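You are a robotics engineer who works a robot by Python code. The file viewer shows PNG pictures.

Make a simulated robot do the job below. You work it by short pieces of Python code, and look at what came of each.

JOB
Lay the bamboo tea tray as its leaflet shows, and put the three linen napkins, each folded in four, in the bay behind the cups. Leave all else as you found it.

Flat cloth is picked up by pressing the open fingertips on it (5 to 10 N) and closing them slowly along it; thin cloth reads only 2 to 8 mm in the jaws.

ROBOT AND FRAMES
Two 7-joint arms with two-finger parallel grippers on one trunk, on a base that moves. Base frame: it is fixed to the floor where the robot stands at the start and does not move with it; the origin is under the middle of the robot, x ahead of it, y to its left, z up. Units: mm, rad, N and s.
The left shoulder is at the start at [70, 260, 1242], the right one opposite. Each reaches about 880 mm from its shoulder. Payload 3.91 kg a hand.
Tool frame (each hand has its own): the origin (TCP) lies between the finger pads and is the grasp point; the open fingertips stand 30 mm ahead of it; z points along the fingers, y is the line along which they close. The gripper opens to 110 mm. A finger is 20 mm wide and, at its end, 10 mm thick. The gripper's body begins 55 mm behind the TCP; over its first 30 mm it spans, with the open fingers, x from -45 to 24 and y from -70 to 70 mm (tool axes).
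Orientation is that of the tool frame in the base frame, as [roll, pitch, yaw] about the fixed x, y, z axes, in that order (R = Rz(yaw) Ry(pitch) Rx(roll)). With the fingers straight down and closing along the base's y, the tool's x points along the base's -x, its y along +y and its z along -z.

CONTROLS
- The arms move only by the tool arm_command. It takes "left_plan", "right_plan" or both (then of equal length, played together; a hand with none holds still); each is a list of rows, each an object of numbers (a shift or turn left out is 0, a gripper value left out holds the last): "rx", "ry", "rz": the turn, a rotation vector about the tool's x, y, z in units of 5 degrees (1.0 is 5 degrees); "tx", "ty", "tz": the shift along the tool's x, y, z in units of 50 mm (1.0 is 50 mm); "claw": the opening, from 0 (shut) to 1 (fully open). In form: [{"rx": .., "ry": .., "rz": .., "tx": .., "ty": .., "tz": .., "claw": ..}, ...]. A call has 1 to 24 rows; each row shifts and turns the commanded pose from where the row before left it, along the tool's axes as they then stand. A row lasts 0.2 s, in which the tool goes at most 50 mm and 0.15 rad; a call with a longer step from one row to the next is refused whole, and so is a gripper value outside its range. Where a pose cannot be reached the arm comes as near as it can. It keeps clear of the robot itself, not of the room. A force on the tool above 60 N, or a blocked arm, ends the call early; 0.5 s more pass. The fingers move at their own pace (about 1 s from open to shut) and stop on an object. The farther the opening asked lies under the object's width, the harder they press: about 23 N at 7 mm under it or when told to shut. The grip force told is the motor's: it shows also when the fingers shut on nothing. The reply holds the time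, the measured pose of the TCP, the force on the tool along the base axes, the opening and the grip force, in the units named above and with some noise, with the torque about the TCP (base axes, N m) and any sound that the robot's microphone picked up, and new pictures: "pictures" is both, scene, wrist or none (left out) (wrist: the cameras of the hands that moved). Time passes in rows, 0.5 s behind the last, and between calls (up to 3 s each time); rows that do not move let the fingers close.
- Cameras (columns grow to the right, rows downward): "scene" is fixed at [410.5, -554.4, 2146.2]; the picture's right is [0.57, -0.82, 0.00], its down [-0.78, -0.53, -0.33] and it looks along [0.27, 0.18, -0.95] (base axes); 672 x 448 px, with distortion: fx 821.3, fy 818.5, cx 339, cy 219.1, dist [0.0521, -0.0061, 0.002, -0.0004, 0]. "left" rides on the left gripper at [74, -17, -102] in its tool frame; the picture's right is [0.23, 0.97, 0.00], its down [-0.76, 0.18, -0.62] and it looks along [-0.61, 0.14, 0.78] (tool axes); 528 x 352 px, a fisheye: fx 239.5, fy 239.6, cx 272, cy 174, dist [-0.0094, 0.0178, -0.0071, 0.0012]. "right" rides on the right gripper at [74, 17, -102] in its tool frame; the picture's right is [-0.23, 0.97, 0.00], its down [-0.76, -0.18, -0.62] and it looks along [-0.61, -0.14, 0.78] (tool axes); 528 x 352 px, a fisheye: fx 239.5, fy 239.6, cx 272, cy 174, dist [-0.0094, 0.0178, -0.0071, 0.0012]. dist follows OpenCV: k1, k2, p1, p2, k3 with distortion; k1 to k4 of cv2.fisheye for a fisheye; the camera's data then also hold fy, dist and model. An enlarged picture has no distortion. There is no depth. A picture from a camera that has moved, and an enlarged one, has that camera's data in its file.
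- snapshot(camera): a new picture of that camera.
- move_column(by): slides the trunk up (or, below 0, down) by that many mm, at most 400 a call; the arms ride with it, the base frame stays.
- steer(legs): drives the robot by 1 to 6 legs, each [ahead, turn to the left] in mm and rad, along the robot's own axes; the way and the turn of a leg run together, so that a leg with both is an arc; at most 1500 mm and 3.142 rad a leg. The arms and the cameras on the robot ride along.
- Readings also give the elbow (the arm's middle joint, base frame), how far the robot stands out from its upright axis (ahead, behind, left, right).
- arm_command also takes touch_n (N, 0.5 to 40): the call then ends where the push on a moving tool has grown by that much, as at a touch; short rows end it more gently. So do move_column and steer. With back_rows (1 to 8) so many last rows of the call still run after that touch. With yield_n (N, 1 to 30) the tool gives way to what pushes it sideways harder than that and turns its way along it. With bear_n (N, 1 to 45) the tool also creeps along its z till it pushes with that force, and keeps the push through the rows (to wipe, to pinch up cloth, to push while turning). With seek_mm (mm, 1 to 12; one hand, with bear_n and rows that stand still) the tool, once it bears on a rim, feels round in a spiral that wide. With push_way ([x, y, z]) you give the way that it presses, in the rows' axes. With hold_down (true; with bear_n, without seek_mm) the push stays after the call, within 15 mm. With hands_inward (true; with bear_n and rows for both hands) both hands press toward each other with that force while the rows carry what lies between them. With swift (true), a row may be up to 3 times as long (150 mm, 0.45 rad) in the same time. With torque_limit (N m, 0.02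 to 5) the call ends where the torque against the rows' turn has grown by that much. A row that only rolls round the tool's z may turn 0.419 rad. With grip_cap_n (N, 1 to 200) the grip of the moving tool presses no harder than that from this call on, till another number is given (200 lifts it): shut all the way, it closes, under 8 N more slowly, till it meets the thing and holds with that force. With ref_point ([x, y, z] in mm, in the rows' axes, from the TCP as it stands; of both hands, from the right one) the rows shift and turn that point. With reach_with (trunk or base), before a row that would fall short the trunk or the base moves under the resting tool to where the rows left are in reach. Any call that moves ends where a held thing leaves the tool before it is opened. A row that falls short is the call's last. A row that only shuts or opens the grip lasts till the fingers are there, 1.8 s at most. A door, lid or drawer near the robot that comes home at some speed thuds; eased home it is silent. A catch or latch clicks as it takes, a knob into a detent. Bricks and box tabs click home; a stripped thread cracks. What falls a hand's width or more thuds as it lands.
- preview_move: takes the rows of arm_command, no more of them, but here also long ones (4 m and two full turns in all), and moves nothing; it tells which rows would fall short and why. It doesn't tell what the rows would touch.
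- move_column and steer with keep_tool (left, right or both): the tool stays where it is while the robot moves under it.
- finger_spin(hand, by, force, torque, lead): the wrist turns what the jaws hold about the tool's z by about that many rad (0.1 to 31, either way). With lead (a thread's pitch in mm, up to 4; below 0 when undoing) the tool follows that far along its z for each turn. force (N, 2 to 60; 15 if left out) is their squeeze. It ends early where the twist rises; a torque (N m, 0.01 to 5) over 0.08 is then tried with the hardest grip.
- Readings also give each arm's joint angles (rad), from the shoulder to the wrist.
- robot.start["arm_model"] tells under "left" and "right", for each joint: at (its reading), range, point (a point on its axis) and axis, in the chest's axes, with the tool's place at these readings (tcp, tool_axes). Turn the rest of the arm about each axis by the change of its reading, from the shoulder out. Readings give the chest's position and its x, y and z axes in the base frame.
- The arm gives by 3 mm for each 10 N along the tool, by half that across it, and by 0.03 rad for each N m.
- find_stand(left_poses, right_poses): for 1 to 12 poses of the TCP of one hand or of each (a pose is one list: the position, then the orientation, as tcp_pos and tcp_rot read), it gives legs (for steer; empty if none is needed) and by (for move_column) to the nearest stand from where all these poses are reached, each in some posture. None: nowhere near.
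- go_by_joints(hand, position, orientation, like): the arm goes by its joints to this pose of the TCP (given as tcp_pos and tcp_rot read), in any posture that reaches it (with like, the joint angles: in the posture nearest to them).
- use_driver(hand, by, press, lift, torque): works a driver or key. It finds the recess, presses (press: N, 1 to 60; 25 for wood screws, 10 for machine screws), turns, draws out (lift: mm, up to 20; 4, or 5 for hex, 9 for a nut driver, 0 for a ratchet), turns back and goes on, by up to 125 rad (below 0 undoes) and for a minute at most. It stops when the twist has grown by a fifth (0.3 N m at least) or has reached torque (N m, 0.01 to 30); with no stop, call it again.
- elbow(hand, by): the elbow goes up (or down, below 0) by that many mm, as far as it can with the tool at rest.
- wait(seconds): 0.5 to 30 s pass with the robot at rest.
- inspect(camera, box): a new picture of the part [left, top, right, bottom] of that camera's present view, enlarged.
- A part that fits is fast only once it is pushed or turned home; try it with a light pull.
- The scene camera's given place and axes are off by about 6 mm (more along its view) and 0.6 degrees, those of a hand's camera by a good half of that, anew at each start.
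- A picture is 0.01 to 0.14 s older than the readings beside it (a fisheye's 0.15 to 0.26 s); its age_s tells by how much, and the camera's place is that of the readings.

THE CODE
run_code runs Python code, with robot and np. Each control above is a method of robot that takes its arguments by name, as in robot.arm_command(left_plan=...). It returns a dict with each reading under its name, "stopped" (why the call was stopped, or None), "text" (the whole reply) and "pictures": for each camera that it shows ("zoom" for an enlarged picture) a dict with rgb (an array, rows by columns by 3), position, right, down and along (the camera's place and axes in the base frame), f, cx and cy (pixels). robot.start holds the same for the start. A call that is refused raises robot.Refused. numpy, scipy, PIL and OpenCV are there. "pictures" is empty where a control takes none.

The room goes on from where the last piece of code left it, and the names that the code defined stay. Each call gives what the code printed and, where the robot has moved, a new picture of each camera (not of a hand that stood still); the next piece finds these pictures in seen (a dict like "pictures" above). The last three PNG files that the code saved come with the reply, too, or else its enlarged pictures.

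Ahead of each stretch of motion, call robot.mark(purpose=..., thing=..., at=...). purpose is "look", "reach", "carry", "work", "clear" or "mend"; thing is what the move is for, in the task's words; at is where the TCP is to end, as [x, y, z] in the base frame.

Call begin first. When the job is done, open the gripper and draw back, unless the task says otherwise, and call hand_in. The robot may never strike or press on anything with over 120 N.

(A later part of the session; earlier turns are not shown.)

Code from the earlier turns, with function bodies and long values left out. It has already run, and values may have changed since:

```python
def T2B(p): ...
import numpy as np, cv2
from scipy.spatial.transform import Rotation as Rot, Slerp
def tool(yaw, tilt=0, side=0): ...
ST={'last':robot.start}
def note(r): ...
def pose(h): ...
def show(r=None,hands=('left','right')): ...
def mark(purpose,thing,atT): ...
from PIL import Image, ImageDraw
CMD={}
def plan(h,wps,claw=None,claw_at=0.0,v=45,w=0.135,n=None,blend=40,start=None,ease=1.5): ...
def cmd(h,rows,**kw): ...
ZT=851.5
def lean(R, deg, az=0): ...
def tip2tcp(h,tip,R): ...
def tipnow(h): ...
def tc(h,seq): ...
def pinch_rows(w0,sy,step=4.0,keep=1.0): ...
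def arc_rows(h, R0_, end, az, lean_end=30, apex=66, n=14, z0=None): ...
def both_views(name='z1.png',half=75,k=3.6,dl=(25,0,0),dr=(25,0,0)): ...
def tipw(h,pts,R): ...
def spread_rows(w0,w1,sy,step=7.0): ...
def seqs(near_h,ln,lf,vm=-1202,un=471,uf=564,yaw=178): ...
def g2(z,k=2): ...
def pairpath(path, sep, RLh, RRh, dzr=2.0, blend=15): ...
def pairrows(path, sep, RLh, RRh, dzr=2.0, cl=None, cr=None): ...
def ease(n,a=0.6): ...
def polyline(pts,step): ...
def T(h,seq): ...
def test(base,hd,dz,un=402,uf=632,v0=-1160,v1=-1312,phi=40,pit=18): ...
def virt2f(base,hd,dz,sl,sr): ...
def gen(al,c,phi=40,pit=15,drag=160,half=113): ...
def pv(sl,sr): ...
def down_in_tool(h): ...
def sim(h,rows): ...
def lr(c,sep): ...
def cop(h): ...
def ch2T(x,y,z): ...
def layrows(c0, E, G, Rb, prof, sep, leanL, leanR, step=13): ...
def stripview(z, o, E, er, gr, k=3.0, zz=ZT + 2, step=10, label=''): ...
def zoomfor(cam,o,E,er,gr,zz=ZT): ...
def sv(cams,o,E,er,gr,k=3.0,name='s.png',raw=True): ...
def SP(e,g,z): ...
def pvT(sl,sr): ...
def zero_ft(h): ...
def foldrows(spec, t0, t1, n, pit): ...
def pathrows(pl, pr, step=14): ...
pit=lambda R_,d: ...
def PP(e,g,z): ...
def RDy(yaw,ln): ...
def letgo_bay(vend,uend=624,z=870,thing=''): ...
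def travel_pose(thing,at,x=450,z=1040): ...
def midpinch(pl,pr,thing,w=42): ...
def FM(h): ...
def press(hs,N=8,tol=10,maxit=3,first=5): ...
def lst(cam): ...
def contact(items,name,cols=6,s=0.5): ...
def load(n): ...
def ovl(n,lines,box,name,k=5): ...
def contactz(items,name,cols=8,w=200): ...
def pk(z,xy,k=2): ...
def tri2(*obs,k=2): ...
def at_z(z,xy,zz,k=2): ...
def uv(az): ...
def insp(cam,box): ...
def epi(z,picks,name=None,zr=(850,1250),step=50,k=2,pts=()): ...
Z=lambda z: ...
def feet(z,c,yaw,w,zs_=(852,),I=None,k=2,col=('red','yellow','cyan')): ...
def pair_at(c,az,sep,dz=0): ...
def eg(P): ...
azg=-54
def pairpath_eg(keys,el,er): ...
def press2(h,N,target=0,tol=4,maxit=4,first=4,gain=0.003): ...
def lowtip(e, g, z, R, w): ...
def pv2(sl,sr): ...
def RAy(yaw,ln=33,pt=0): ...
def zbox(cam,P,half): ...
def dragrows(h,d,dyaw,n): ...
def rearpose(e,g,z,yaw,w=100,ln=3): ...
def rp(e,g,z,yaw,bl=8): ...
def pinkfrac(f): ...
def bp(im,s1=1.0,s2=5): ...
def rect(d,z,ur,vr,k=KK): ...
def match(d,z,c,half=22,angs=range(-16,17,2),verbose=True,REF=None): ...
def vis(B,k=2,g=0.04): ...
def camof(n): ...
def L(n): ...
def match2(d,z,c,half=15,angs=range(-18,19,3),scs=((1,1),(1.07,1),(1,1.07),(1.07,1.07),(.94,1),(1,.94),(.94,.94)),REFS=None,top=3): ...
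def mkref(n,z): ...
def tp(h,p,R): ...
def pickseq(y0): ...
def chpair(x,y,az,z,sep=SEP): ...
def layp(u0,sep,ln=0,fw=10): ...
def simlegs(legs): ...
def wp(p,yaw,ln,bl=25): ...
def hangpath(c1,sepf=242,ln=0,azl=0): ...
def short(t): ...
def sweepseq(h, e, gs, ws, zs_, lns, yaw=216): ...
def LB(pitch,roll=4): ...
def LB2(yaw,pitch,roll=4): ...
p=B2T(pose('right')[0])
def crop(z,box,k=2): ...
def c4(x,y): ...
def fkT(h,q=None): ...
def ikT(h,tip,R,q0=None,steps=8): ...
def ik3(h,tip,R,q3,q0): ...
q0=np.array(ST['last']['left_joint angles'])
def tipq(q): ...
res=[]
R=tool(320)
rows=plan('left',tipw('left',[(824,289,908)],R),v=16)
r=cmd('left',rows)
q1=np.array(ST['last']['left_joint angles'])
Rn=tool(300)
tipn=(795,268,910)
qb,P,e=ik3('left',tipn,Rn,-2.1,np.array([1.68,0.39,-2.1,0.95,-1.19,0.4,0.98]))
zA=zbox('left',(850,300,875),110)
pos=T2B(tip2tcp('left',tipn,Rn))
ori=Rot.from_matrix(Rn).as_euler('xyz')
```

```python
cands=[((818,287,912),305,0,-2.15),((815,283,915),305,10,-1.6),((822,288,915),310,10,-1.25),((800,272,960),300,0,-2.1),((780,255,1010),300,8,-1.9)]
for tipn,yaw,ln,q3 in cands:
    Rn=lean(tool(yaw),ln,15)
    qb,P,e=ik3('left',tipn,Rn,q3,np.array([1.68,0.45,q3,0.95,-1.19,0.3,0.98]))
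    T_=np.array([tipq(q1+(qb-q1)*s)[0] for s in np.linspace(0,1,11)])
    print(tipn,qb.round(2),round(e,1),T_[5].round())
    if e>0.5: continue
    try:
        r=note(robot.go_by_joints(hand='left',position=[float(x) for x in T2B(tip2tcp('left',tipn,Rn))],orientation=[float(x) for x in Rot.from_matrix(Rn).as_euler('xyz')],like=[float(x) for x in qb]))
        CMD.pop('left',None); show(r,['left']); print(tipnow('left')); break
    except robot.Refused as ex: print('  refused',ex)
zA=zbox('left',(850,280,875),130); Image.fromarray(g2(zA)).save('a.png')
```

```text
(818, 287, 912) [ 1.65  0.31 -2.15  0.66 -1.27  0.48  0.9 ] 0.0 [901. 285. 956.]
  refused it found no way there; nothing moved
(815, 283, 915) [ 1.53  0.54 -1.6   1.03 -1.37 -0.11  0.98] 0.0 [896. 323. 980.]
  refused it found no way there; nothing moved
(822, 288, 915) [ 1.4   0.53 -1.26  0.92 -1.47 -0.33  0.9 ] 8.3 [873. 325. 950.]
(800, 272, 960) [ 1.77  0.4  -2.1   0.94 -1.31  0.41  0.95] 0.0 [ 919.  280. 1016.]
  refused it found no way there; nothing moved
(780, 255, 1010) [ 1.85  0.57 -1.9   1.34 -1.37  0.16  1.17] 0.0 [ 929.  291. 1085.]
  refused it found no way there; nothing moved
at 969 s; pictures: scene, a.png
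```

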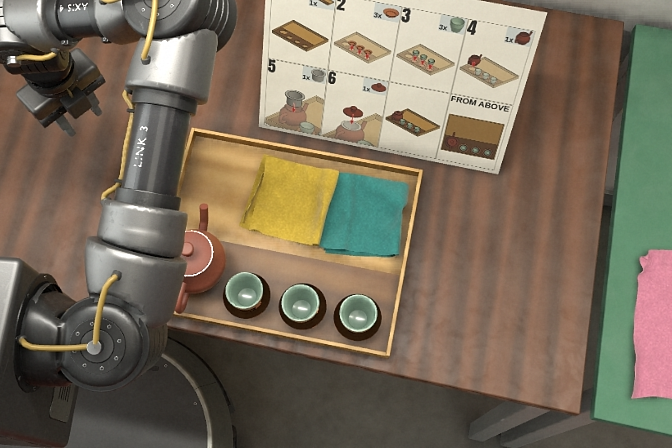

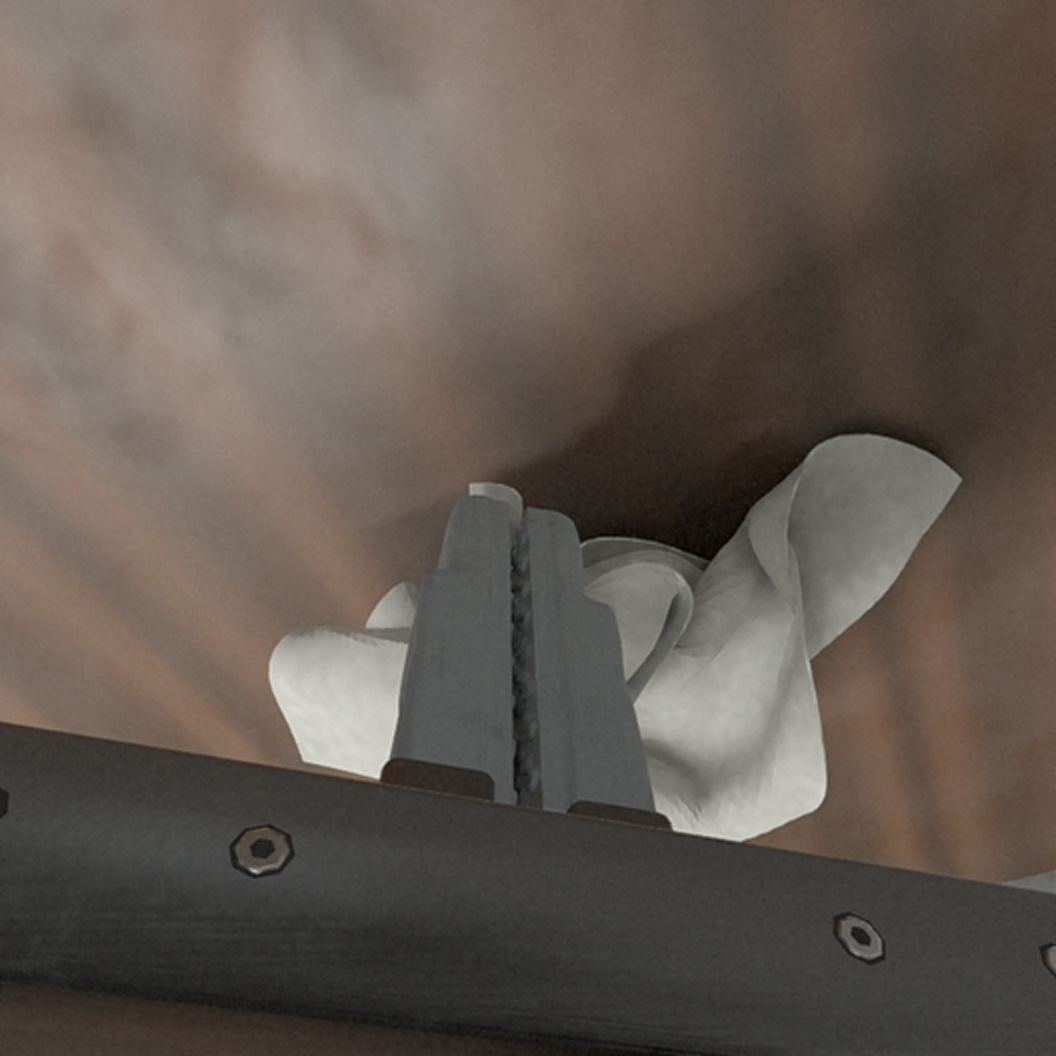

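```python
t0=tipnow('left'); R0=pose('left')[1]
def trypath(via,end=((760,245,905),295,0),show_=False):
    wl=[(tip2tcp('left',p,lean(tool(y),ln,15)),lean(tool(y),ln,15),10) for p,y,ln in via+[end]]
    rows=plan('left',wl,v=20)
    t=robot.preview_move(left_plan=rows[:24])['text']
    return ('OK' if 'every row' in t else short(t)),len(rows),rows
print('direct',trypath([])[:2])
for ln in (10,20,30):
    print('lean',ln,trypath([((812,283,910),312,ln)],end=((740,235,905),295,ln))[:2])
for du,dz,ln in ((20,0,0),(35,0,0),(45,0,0),(30,-30,0),(45,-30,0),(50,10,10),(70,20,15),(80,50,15),(100,80,25),(0,60,0),(0,120,0),(0,60,15),(0,120,20)):
    print(du,dz,ln,trypath([(tuple(t0+du*uv(12)+Z(dz)),315,ln)])[:2])
```

```text
direct ('l:2, 3, 4, 5, 6 joint 4, 5 at its end (1 is at 17.0', 6)
lean 10 ('l:1, 2, 3, 4, 5, 6, 7, 8 joint 5 at its end (1 is at th 4.0', 8)
lean 20 ('l:2, 3, 4, 5, 6, 7, 8, 9 joint 5 at its end (1 is at th 7.0', 9)
lean 30 ('l:2, 3, 4, 5, 6, 7, 8, 9, 10 joint 5 at its end (1 is at th 6.0', 10)
20 0 0 ('l:3, 4, 5, 6, 7 joint 5 at its end (1 is at th 10.0', 7)
35 0 0 ('l:5, 6, 7, 8, 9 joint 4, 5 at its end (1 is at 11.0', 9)
45 0 0 ('l:6, 7, 8, 9, 10 joint 4, 5 at its end (1 is at 10.0', 10)
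30 -30 0 ('l:5, 6, 7, 8, 9 joint 5 at its end (1 is at th 9.0', 9)
45 -30 0 ("l:6, 7, 8, 9, 10 the arm would meet the robot's 4.0", 10)
50 10 10 ("l:5, 6, 7, 8, 9, 10 the arm would meet the robot's 14.0", 10)
70 20 15 ("l:7, 8, 9, 10, 11, 12 the arm would meet the robot's 15.0", 12)
80 50 15 ("l:8, 9, 10, 11, 12, 13, 14 the arm would meet the robot's 6.0", 14)
100 80 25 ("l:10, 11, 12, 13, 14, 15, 16 the arm would meet the robot's 19.0", 16)
0 60 0 ('l:4, 5, 6, 7, 8, 9, 10 joint 4, 5 at its end (1 is at 8.0', 10)
0 120 0 ('l:5, 6, 7, 8, 9, 10, 11, 12, 13, 14 joint 4, 5 at its end (1 is at 18.0', 15)
0 60 15 ('l:1, 2, 3, 4, 5, 6, 7 joint 5 at its end (1 is at th 5.0', 9)
0 120 20 ('l:2, 3, 4, 5, 6, 7, 12 joint 4, 5 at its end (1 is at 18.0', 14)
at 969 s; pictures: scene
```

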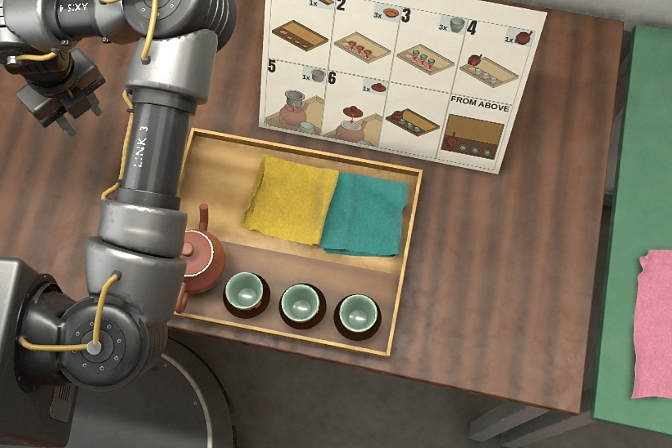

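```python
import time
def mkrows(via,v=40):
    wl=[(tip2tcp('left',p,lean(tool(y),ln,az)),lean(tool(y),ln,az),10) for p,y,ln,az in via]
    return plan('left',wl,v=v,ease=1.0,w=0.145)
def okv(via):
    rows=mkrows(via)
    if len(rows)>24: return 'long',len(rows)
    t=robot.preview_move(left_plan=rows)['text']
    return ('OK' if 'every row' in t else short(t)),len(rows)
tt=time.time()
endv=((660,170,900),290,0,15)
for via in ([((930,310,950),315,30,15),((820,270,920),305,30,15),((720,215,905),295,15,15)],
            [((960,315,960),315,35,15),((820,270,920),305,35,15),((700,205,905),295,20,15)],
            [((900,305,930),315,20,15),((800,265,910),305,22,15),((720,215,905),295,12,15)],
            [((915,305,900),315,20,15),((800,265,890),305,25,15),((720,215,890),295,15,15)],
            [((868,308,945),317,10,15),((902,306,976),314,18,10),((921,285,994),310,24,-5),((902,261,976),306,20,-15),((860,256,945),303,12,-15),((795,268,910),300,0,0)]):
    print(okv(via+[endv]),time.time()-tt)
```

```text
('OK', 13) 0.07583165168762207
('OK', 15) 0.14674735069274902
('OK', 11) 0.21210432052612305
('OK', 11) 0.27815890312194824
("l:7, 8, 9, 10, 11, 12, 13 the arm would meet the robot's 38.0", 13) 0.3952791690826416
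at 969 s; pictures: scene
```

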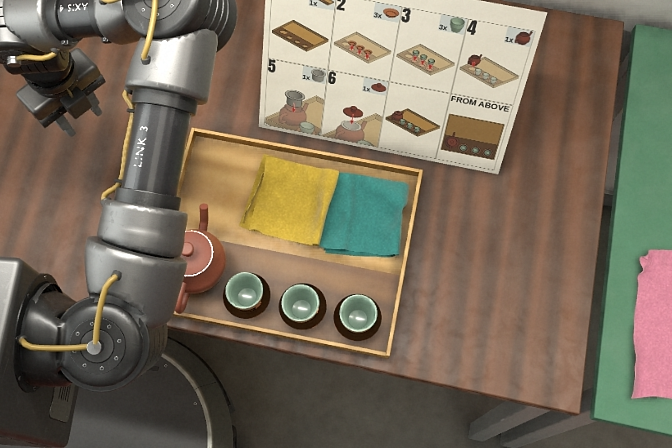

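```python
best=[]
for du in (25,35,45,55,65,80):
  for ln1 in (5,10,15,20):
    for ln2 in (15,22,30):
      via=[(tuple(t0+du*uv(12)+Z(8)),316,ln1,15),((800,265,912),305,ln2,15),((720,215,905),295,12,15),endv]
      if okv(via)[0]=='OK': best.append((du,ln1,ln2))
print(best)
```

```text
[(65, 20, 15), (65, 20, 22), (65, 20, 30), (80, 10, 22), (80, 15, 22), (80, 15, 30), (80, 20, 30)]
at 969 s; pictures: scene
```

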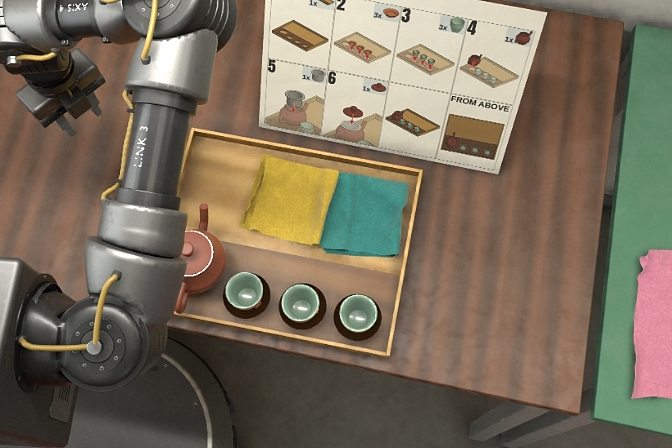

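```python
via=[((903,305,938),315,20,15),((800,265,915),305,23,15),((720,215,905),295,12,15),endv]
rows=mkrows(via,v=28); t=robot.preview_move(left_plan=rows)['text']; S_=sim('left',rows); print(len(rows),t[:200]); print(S_.round())
if 'every row' in t:
    n=int(np.argmax((S_[:,0]<803)&(np.arange(len(S_))>4)))+1
    r=note(robot.arm_command(left_plan=rows[:n])); CMD.pop('left',None); show(r,['left']); print(tipnow('left'))
    zA=zbox('left',(850,280,875),130); Image.fromarray(g2(zA)).save('a.png')
```

```text
14 every row is in reach
[[839. 293. 913.]
 [865. 298. 923.]
 [893. 303. 934.]
 [879. 296. 933.]
 [854. 286. 927.]
 [830. 277. 922.]
 [805. 267. 916.]
 [781. 253. 913.]
 [757. 238. 910.]
 [732. 222. 907.]
 [708. 206. 904.]
 [685. 188. 902.]
 [668. 176. 901.]
 [660. 170. 900.]]
t 971.3 stopped: None
left T [770.6 250.8 940.5] yaw -56.0 z [0.338, 0.081, -0.938] F [ 0.3 -0.6 -0.5] M [0.07 0.03 0.02] w 1.9 g 23.2 q [ 1.32  0.68 -1.27  1.5  -1.46 -0.48  1.18] elb [ 500.  375. 1171.]
  | left joints allow a turn about the tool's z of: [4.363, -1.745]
  | stops so far: 5, the hardest at 73 N
[781.72 252.78 912.52]
at 971 s; pictures: scene, left, a.png
```

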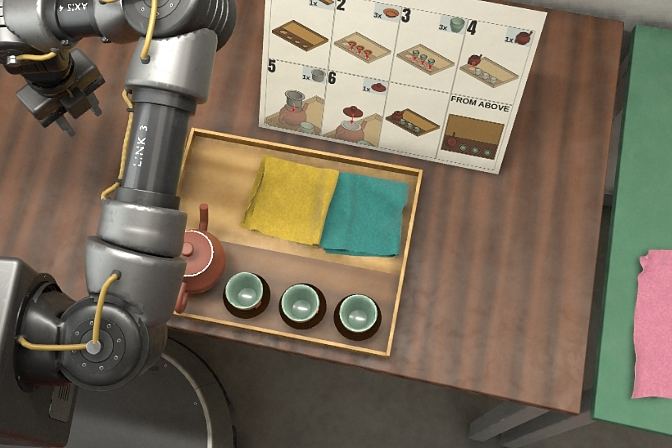

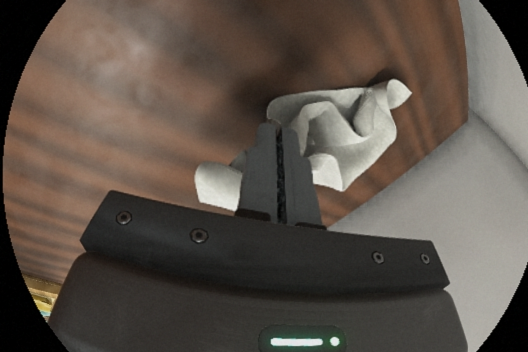

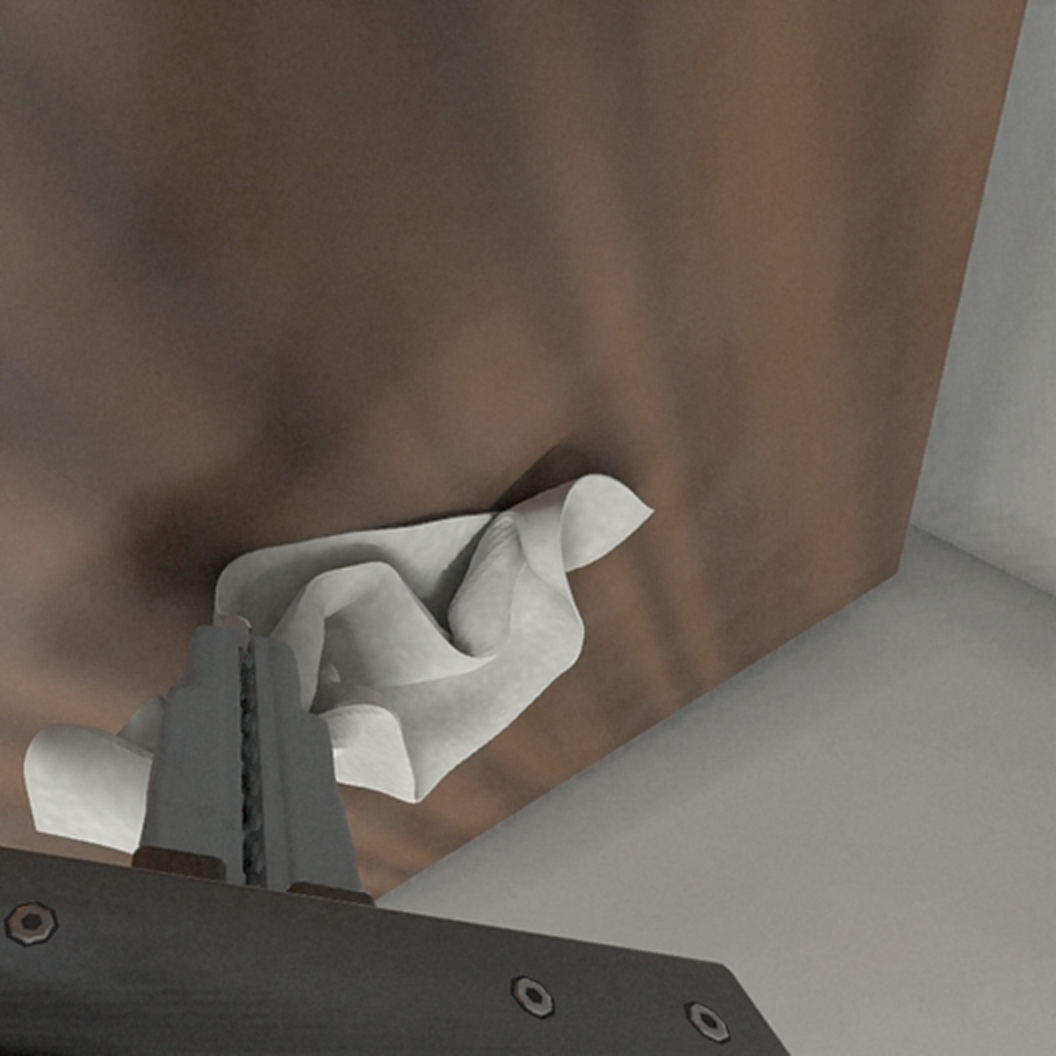

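```python
print([at_z(zA,(37,830),h).round() for h in (855,866,880)],at_z(zA,(655,511),853).round(),at_z(zA,(500,512),852).round())
r=note(robot.elbow(hand='left',by=100)); CMD.pop('left',None); show(r,['left']); print(tipnow('left'))
```

```text
[array([825., 119., 855.]), array([816., 131., 866.]), array([804., 146., 880.])] [919. 378. 853.] [864. 333. 852.]
t 972.8 stopped: None
left T [770.9 249.7 941.3] yaw -56.0 z [0.34, 0.082, -0.937] F [ 0.3 -0.6 -0.2] M [0.06 0.04 0.02] w 1.9 g 23.4 q [ 1.7   0.66 -1.98  1.58 -1.06 -0.21  1.36] elb [ 511.  370. 1268.]
  | stops so far: 5, the hardest at 73 N
[782.05 251.71 913.34]
at 973 s; pictures: scene
```

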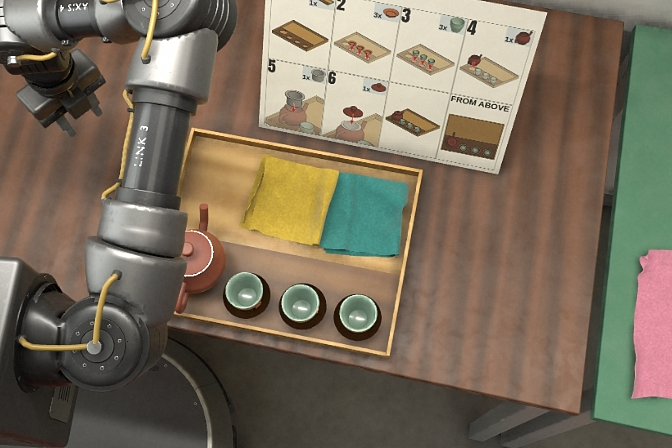

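```python
via=[((700,185,912),298,10,15),((600,125,912),295,0,15)]
wl=[(tip2tcp('left',p,lean(tool(y),ln,az)),lean(tool(y),ln,az),40) for p,y,ln,az in via]
rows=plan('left',wl,v=24); print(len(rows),robot.preview_move(left_plan=rows)['text'][:200])
for p,y,ln,az in via:
    q,P,e=ikT('left',p,lean(tool(y),ln,az)); print(P[3].round())
mark('carry','white napkin',wl[-1][0]); r=cmd('left',rows); show(r,['left'])
zA=insp('left',[130,40,430,260]); Image.fromarray(g2(zA)).save('a.png')
zB=insp('right',[130,0,400,130]); Image.fromarray(g2(zB,1.5)).save('b.png')
zC=insp('scene',[0,0,150,220]); Image.fromarray(g2(zC,1.5)).save('c.png')
```

```text
11 every row is in reach
[ 523.  354. 1278.]
[ 534.  339. 1281.]
t 975.7 stopped: None
left T [598.1 126.  941.4] yaw -65.0 z [-0.005, 0.002, -1.0] F [ 0.2  0.1 -0.8] M [-0.02 -0.   -0.02] w 1.9 g 23.4 q [ 1.78  0.54 -2.01  2.1  -1.2  -0.    1.85] elb [ 535.  333. 1295.]
  | left joints allow a turn about the tool's z of: [4.887, -1.047]
  | stops so far: 5, the hardest at 73 N
at 976 s; pictures: scene, left, a.png, b.png, c.png
```

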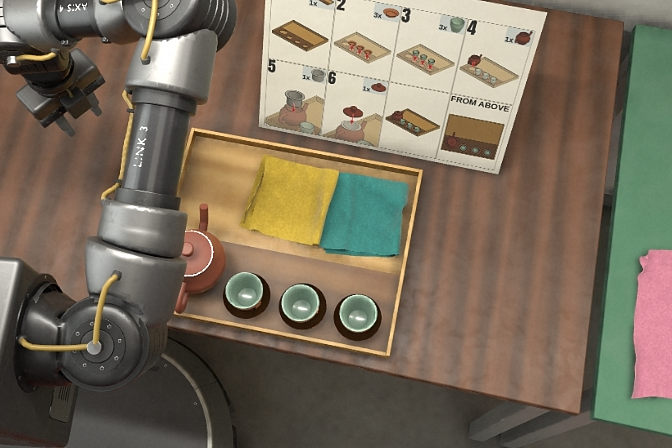

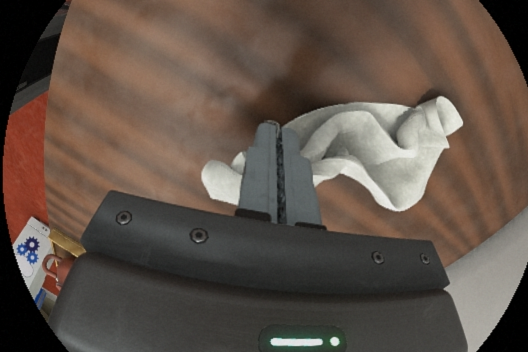

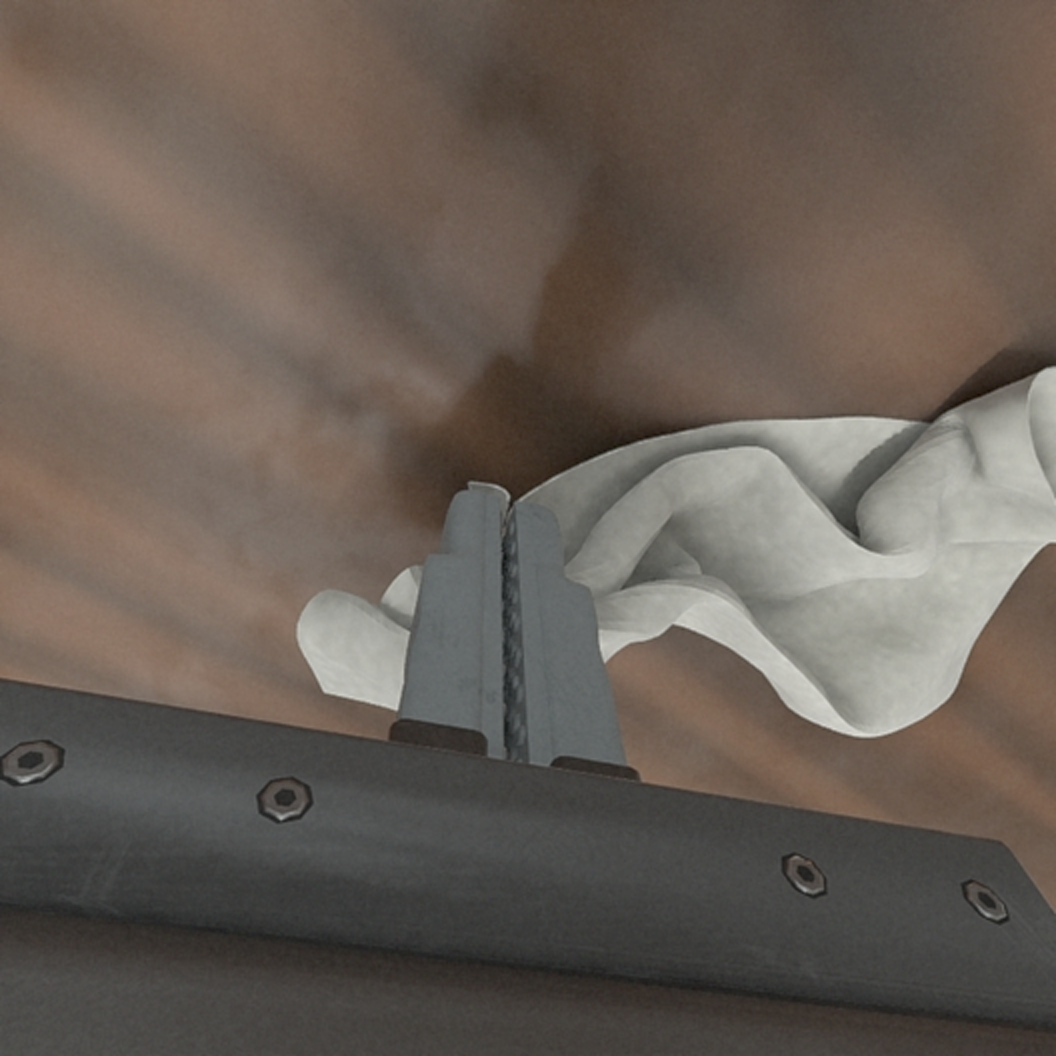

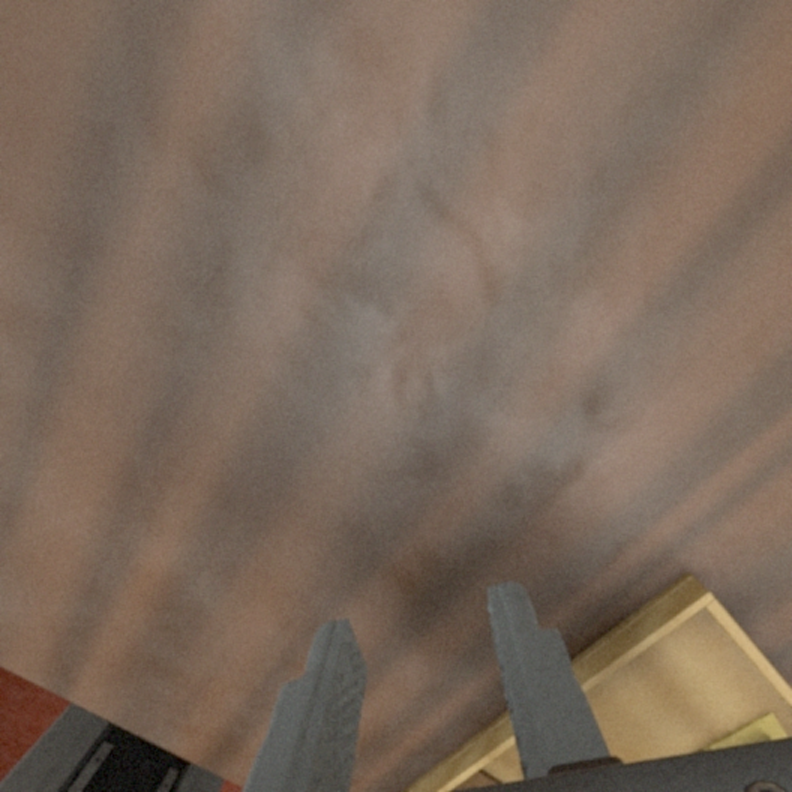

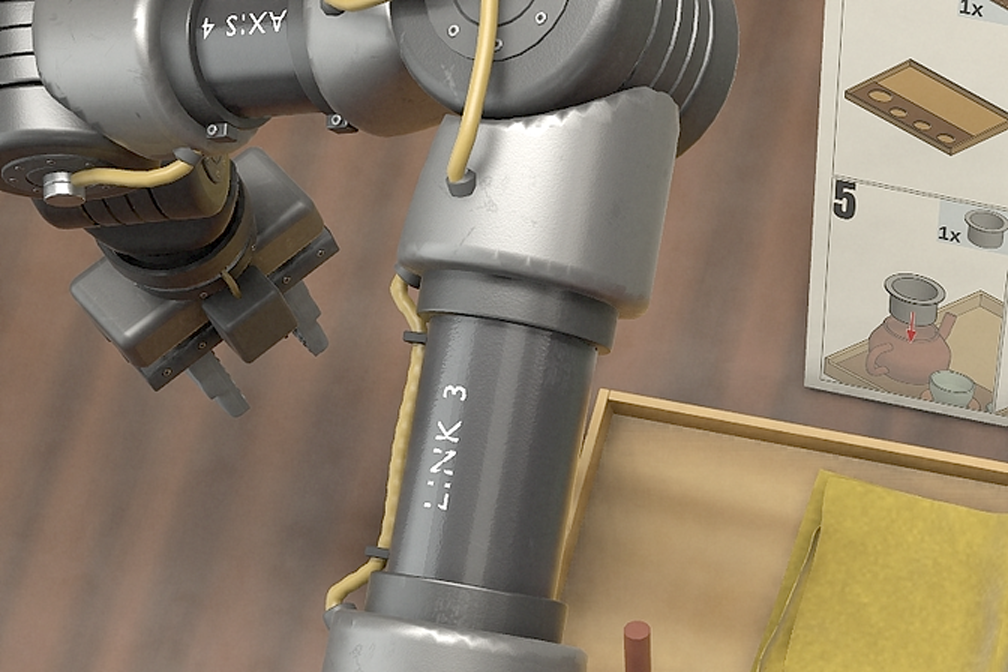

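```python
print([at_z(zA,(323,692),h).round() for h in (855,866,880,895)],[at_z(zA,(330,590),h).round() for h in (855,866,880,895)])
Rr=lean(tool(120),18,100)
wr=tipw('right',[(605,-45,925)],Rr)
rows=plan('right',wr,v=30,w=0.145); print(len(rows),robot.preview_move(right_plan=rows)['text'][:200])
mark('reach','white napkin',(600,30,890)); r=cmd('right',rows); show(r,['right'])
zB=zbox('right',(620,100,880),75); Image.fromarray(g2(zB)).save('b.png')
```

```text
[array([610.,  -0., 855.]), array([607.,  11., 866.]), array([602.,  25., 880.]), array([598.,  40., 895.])] [array([587.,  46., 855.]), array([585.,  54., 866.]), array([582.,  65., 880.]), array([579.,  76., 895.])]
16 every row is in reach
t 979.3 stopped: None
right T [605.9 -55.6 952.2] yaw 119.2 z [-0.052, 0.302, -0.952] F [ 0.5 -0.   0.2] M [-0.    0.07  0.  ] w 40.4 g 0.2 q [ 1.57  0.13 -1.69  1.87 -1.14 -0.07  1.32] elb [ 662. -365. 1235.]
  | right joints allow a turn about the tool's z of: [1.745, -4.538]
  | stops so far: 5, the hardest at 73 N
at 979 s; pictures: scene, right, b.png
```

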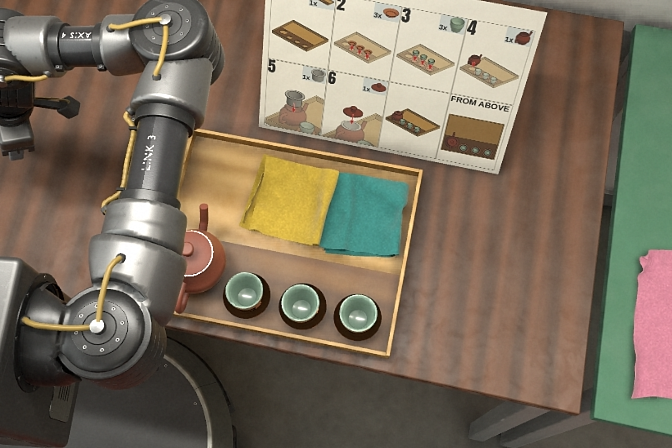

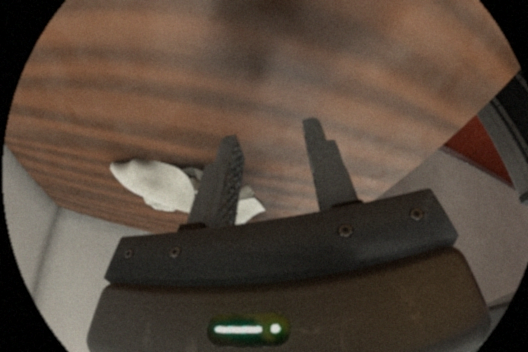

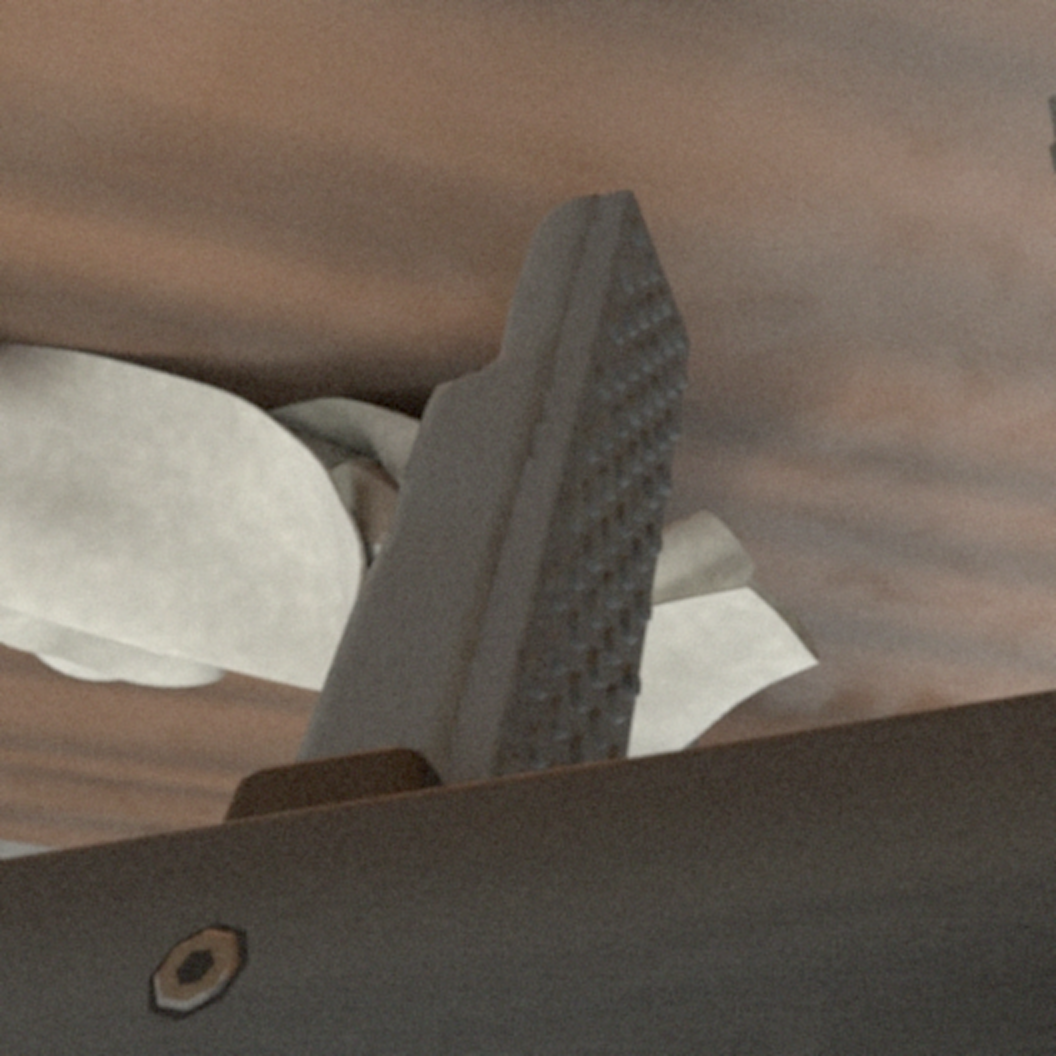

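```python
zA=zbox('left',(595,60,895),50); Image.fromarray(g2(zA)).save('a.png')
zB=zbox('right',(592,70,890),36)
pk_=[(zB,(0,0))]
Image.fromarray(g2(zB)).save('b.png')
```

```text
at 979 s; pictures: a.png, b.png
```

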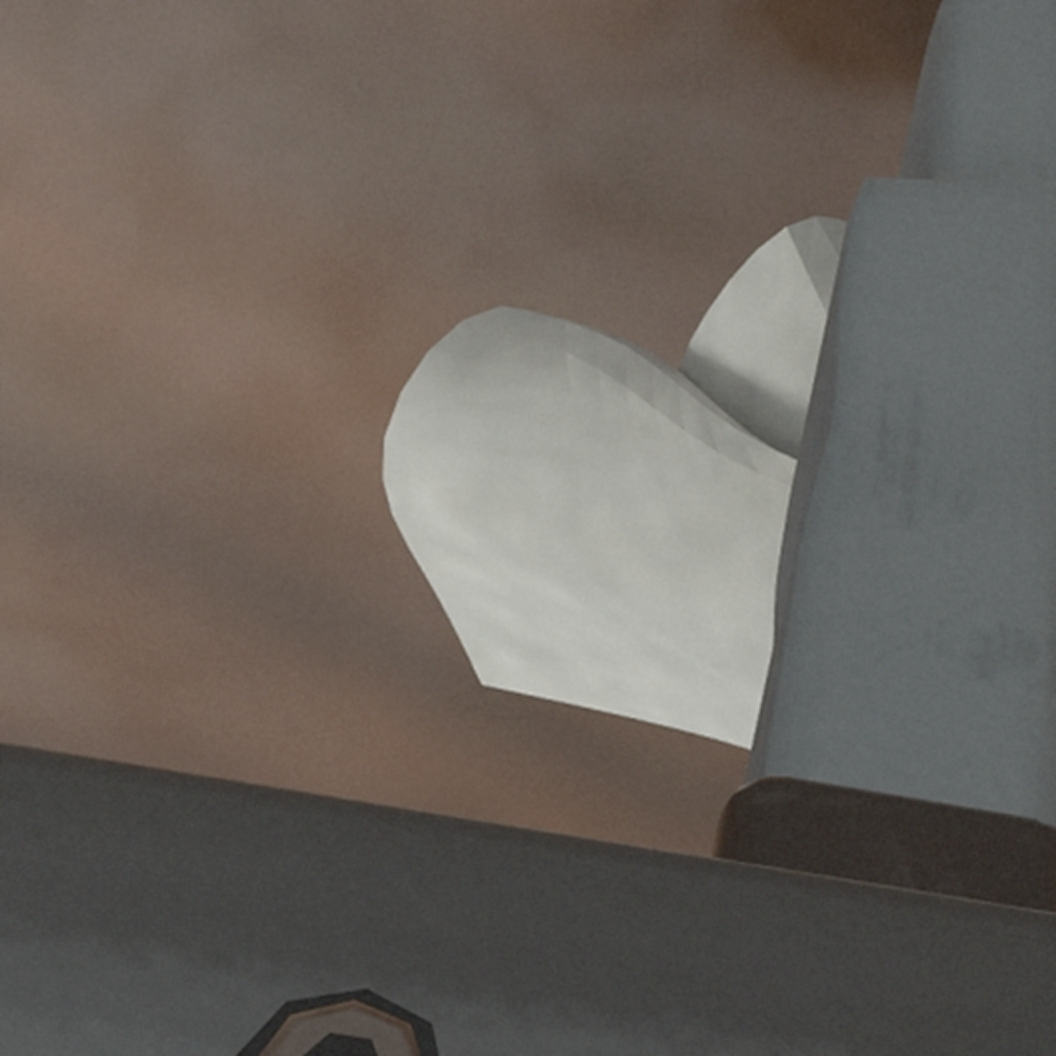

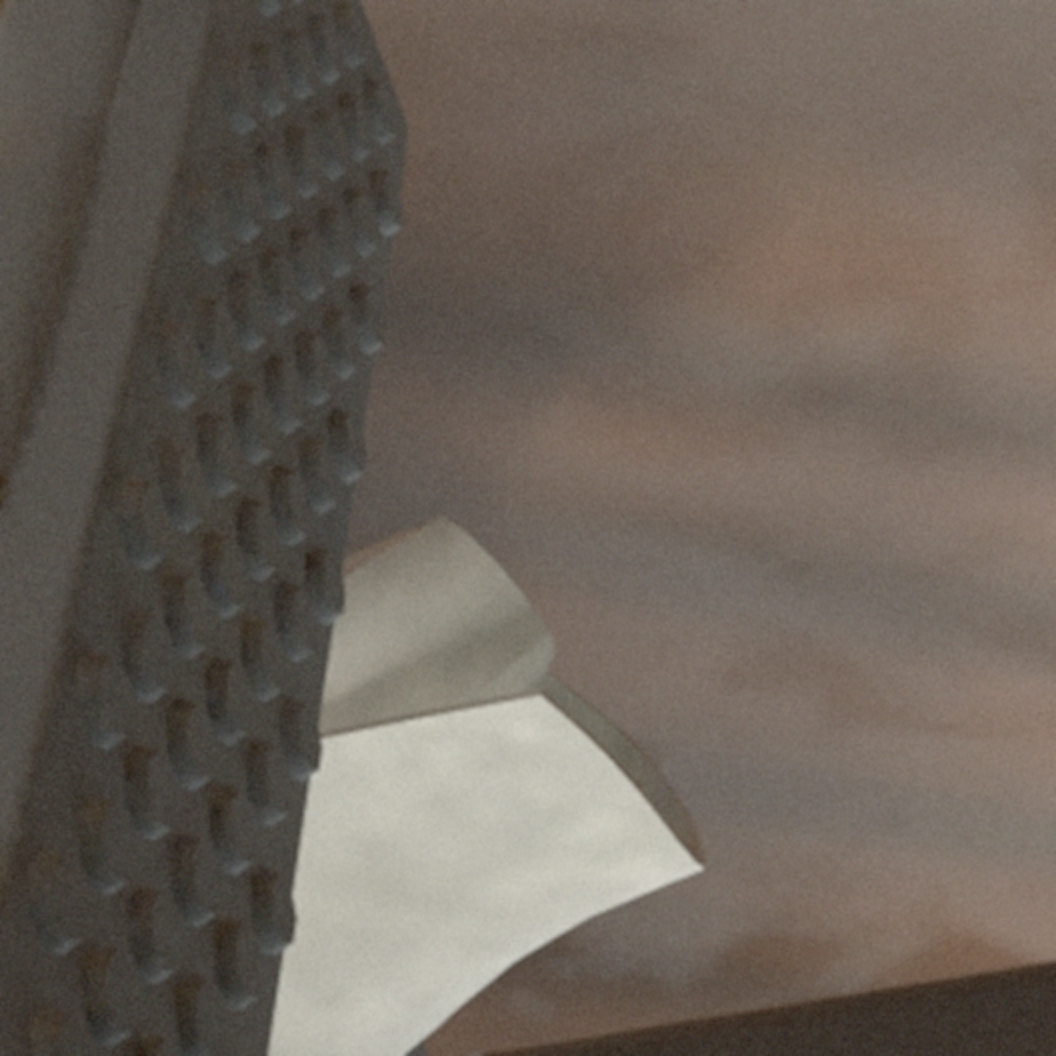

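```python
P2n=tri2((zA,(483,684)),(zB,(540,694)))
epi(zB,[(zA,(483,684)),(zA,(748,747)),(zA,(384,460)),(zA,(505,307)),(zA,(690,355)),(zA,(815,218))],'b.png',zr=(850,950),step=10)
```

```text
[593.4  56.1 911.9] [0.3 0.3]
at 979 s; pictures: b.png
```

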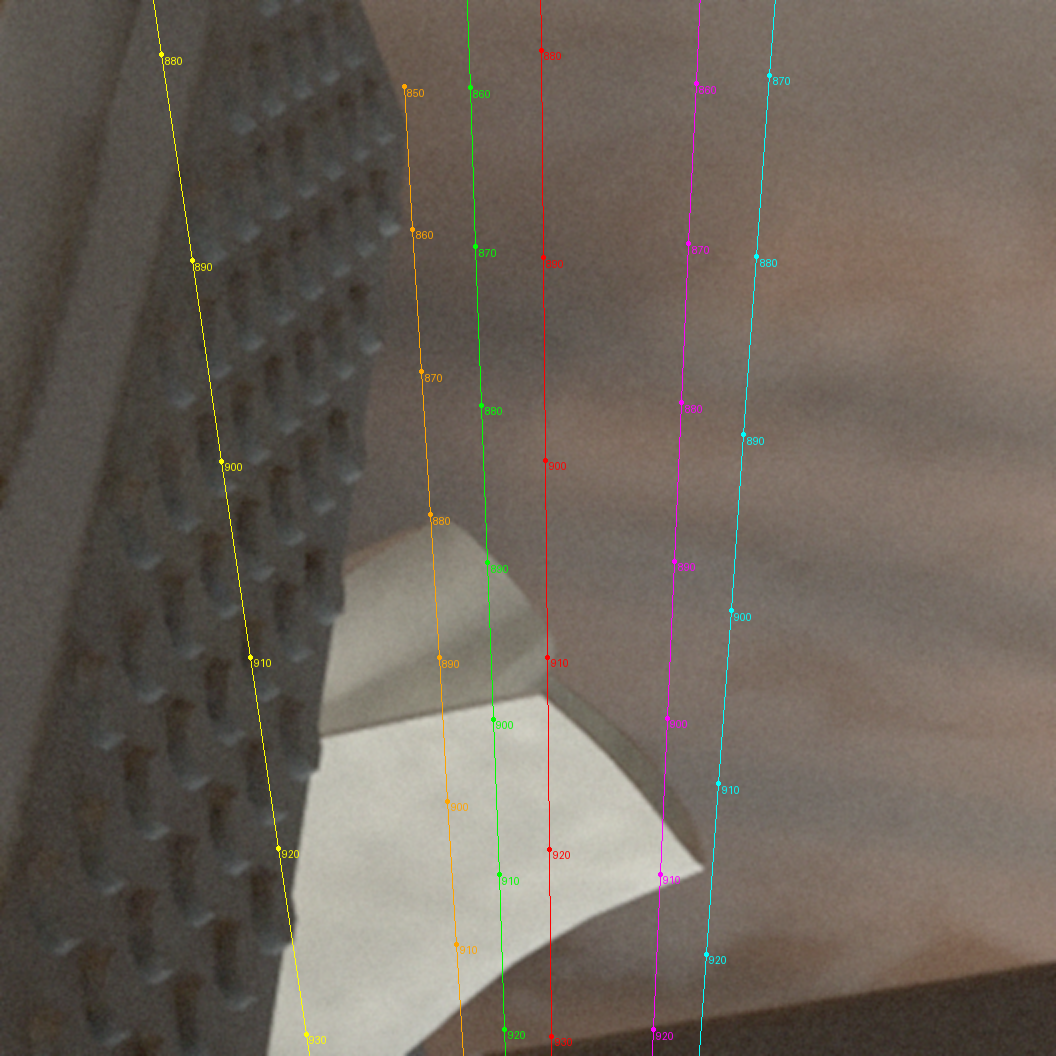

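```python
print(at_z(zA,(748,747),914).round(),at_z(zA,(384,460),915).round(),at_z(zA,(505,307),908).round())
Rg=RDy(200,60); tgt=P2n+17*uv(100)+[0,0,-3]; print(tgt)
so=tgt-50*uv(110)
wr=[(tip2tcp('right',so,Rg),Rg)]
rows=plan('right',wr,v=30,w=0.145); print(len(rows),robot.preview_move(right_plan=rows)['text'][:300])
tl=tipnow('left'); Rl_=pose('left')[1]
sl=[(tl,Rl_),(tl,Rl_),((660,120,1000),tool(270)),(SP(262,45,1150),lean(tool(212),5,azg))]
sr=[(so,Rg),(tgt,Rg),((600,-30,990),RDy(170,30)),(SP(12,45,1150),tool(108))]
keys=[(78,282),(60,252),(10,210),(-80,153),(-128,108),(-168,58),(-196,12)]
ll=[10,10,6,0,0,0,0]
for i,(g,h) in enumerate(keys):
    sl.append((SP(265,g,ZT+h),lean(tool(212),ll[i],azg))); sr.append((SP(12,g,ZT+h),lean(tool(108),[0,0,0,3,6,9,12][i],azg+180)))
print(short(pv2(sl,sr)))
```

```text
[612.  65. 914.] [576.  74. 915.] [577.  85. 908.]
[590.43  72.84 908.92]
13 every row is in reach
OK
at 979 s; pictures: scene
```

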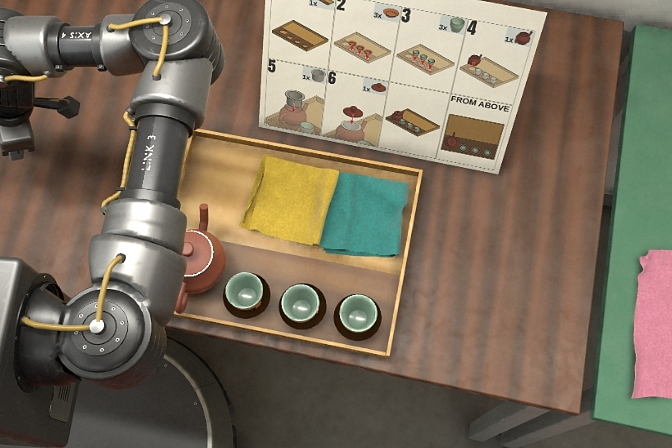

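```python
tgt=np.array([593.5,73,909.]); so=tgt-48*uv(110)
q,P,e=ikT('right',so,Rg); print(q.round(2),e,P[3:].round())
wr=[(tip2tcp('right',so,Rg),Rg)]
rows=plan('right',wr,v=30,w=0.145,claw=32)
mark('reach','white napkin',tip2tcp('right',tgt,Rg)); r=cmd('right',rows); show(r,['right']); print(tipnow('right'))
zB=zbox('right',(598,55,910),70); zA=zbox('left',(595,60,905),60)
epi(zB,[],'b.png',pts=[P2n,tgt,(612,65,914),(576,74,915)]); epi(zA,[],'a.png',pts=[P2n,tgt])
```

```text
[ 1.29  0.31 -1.77  1.66 -0.39  0.23 -0.5 ] 0.00968521038983306 [[ 644. -436. 1129.]
 [ 682. -215. 1063.]
 [ 675. -152. 1018.]
 [ 659. -107.  991.]
 [ 619.    3.  923.]]
t 982.3 stopped: None
right T [618.6   2.2 922.4] yaw -160.6 z [-0.297, 0.814, -0.5] F [ 1.5 -0.4  0.8] M [-0.04  0.07  0.12] w 32.4 g 0.1 q [ 1.27  0.31 -1.74  1.66 -0.41  0.23 -0.51] elb [ 642. -437. 1125.]
  | right joints allow a turn about the tool's z of: [3.84, -2.793]
  | stops so far: 5, the hardest at 73 N
[609.81  27.4  908.41]
at 982 s; pictures: scene, right, b.png, a.png
```

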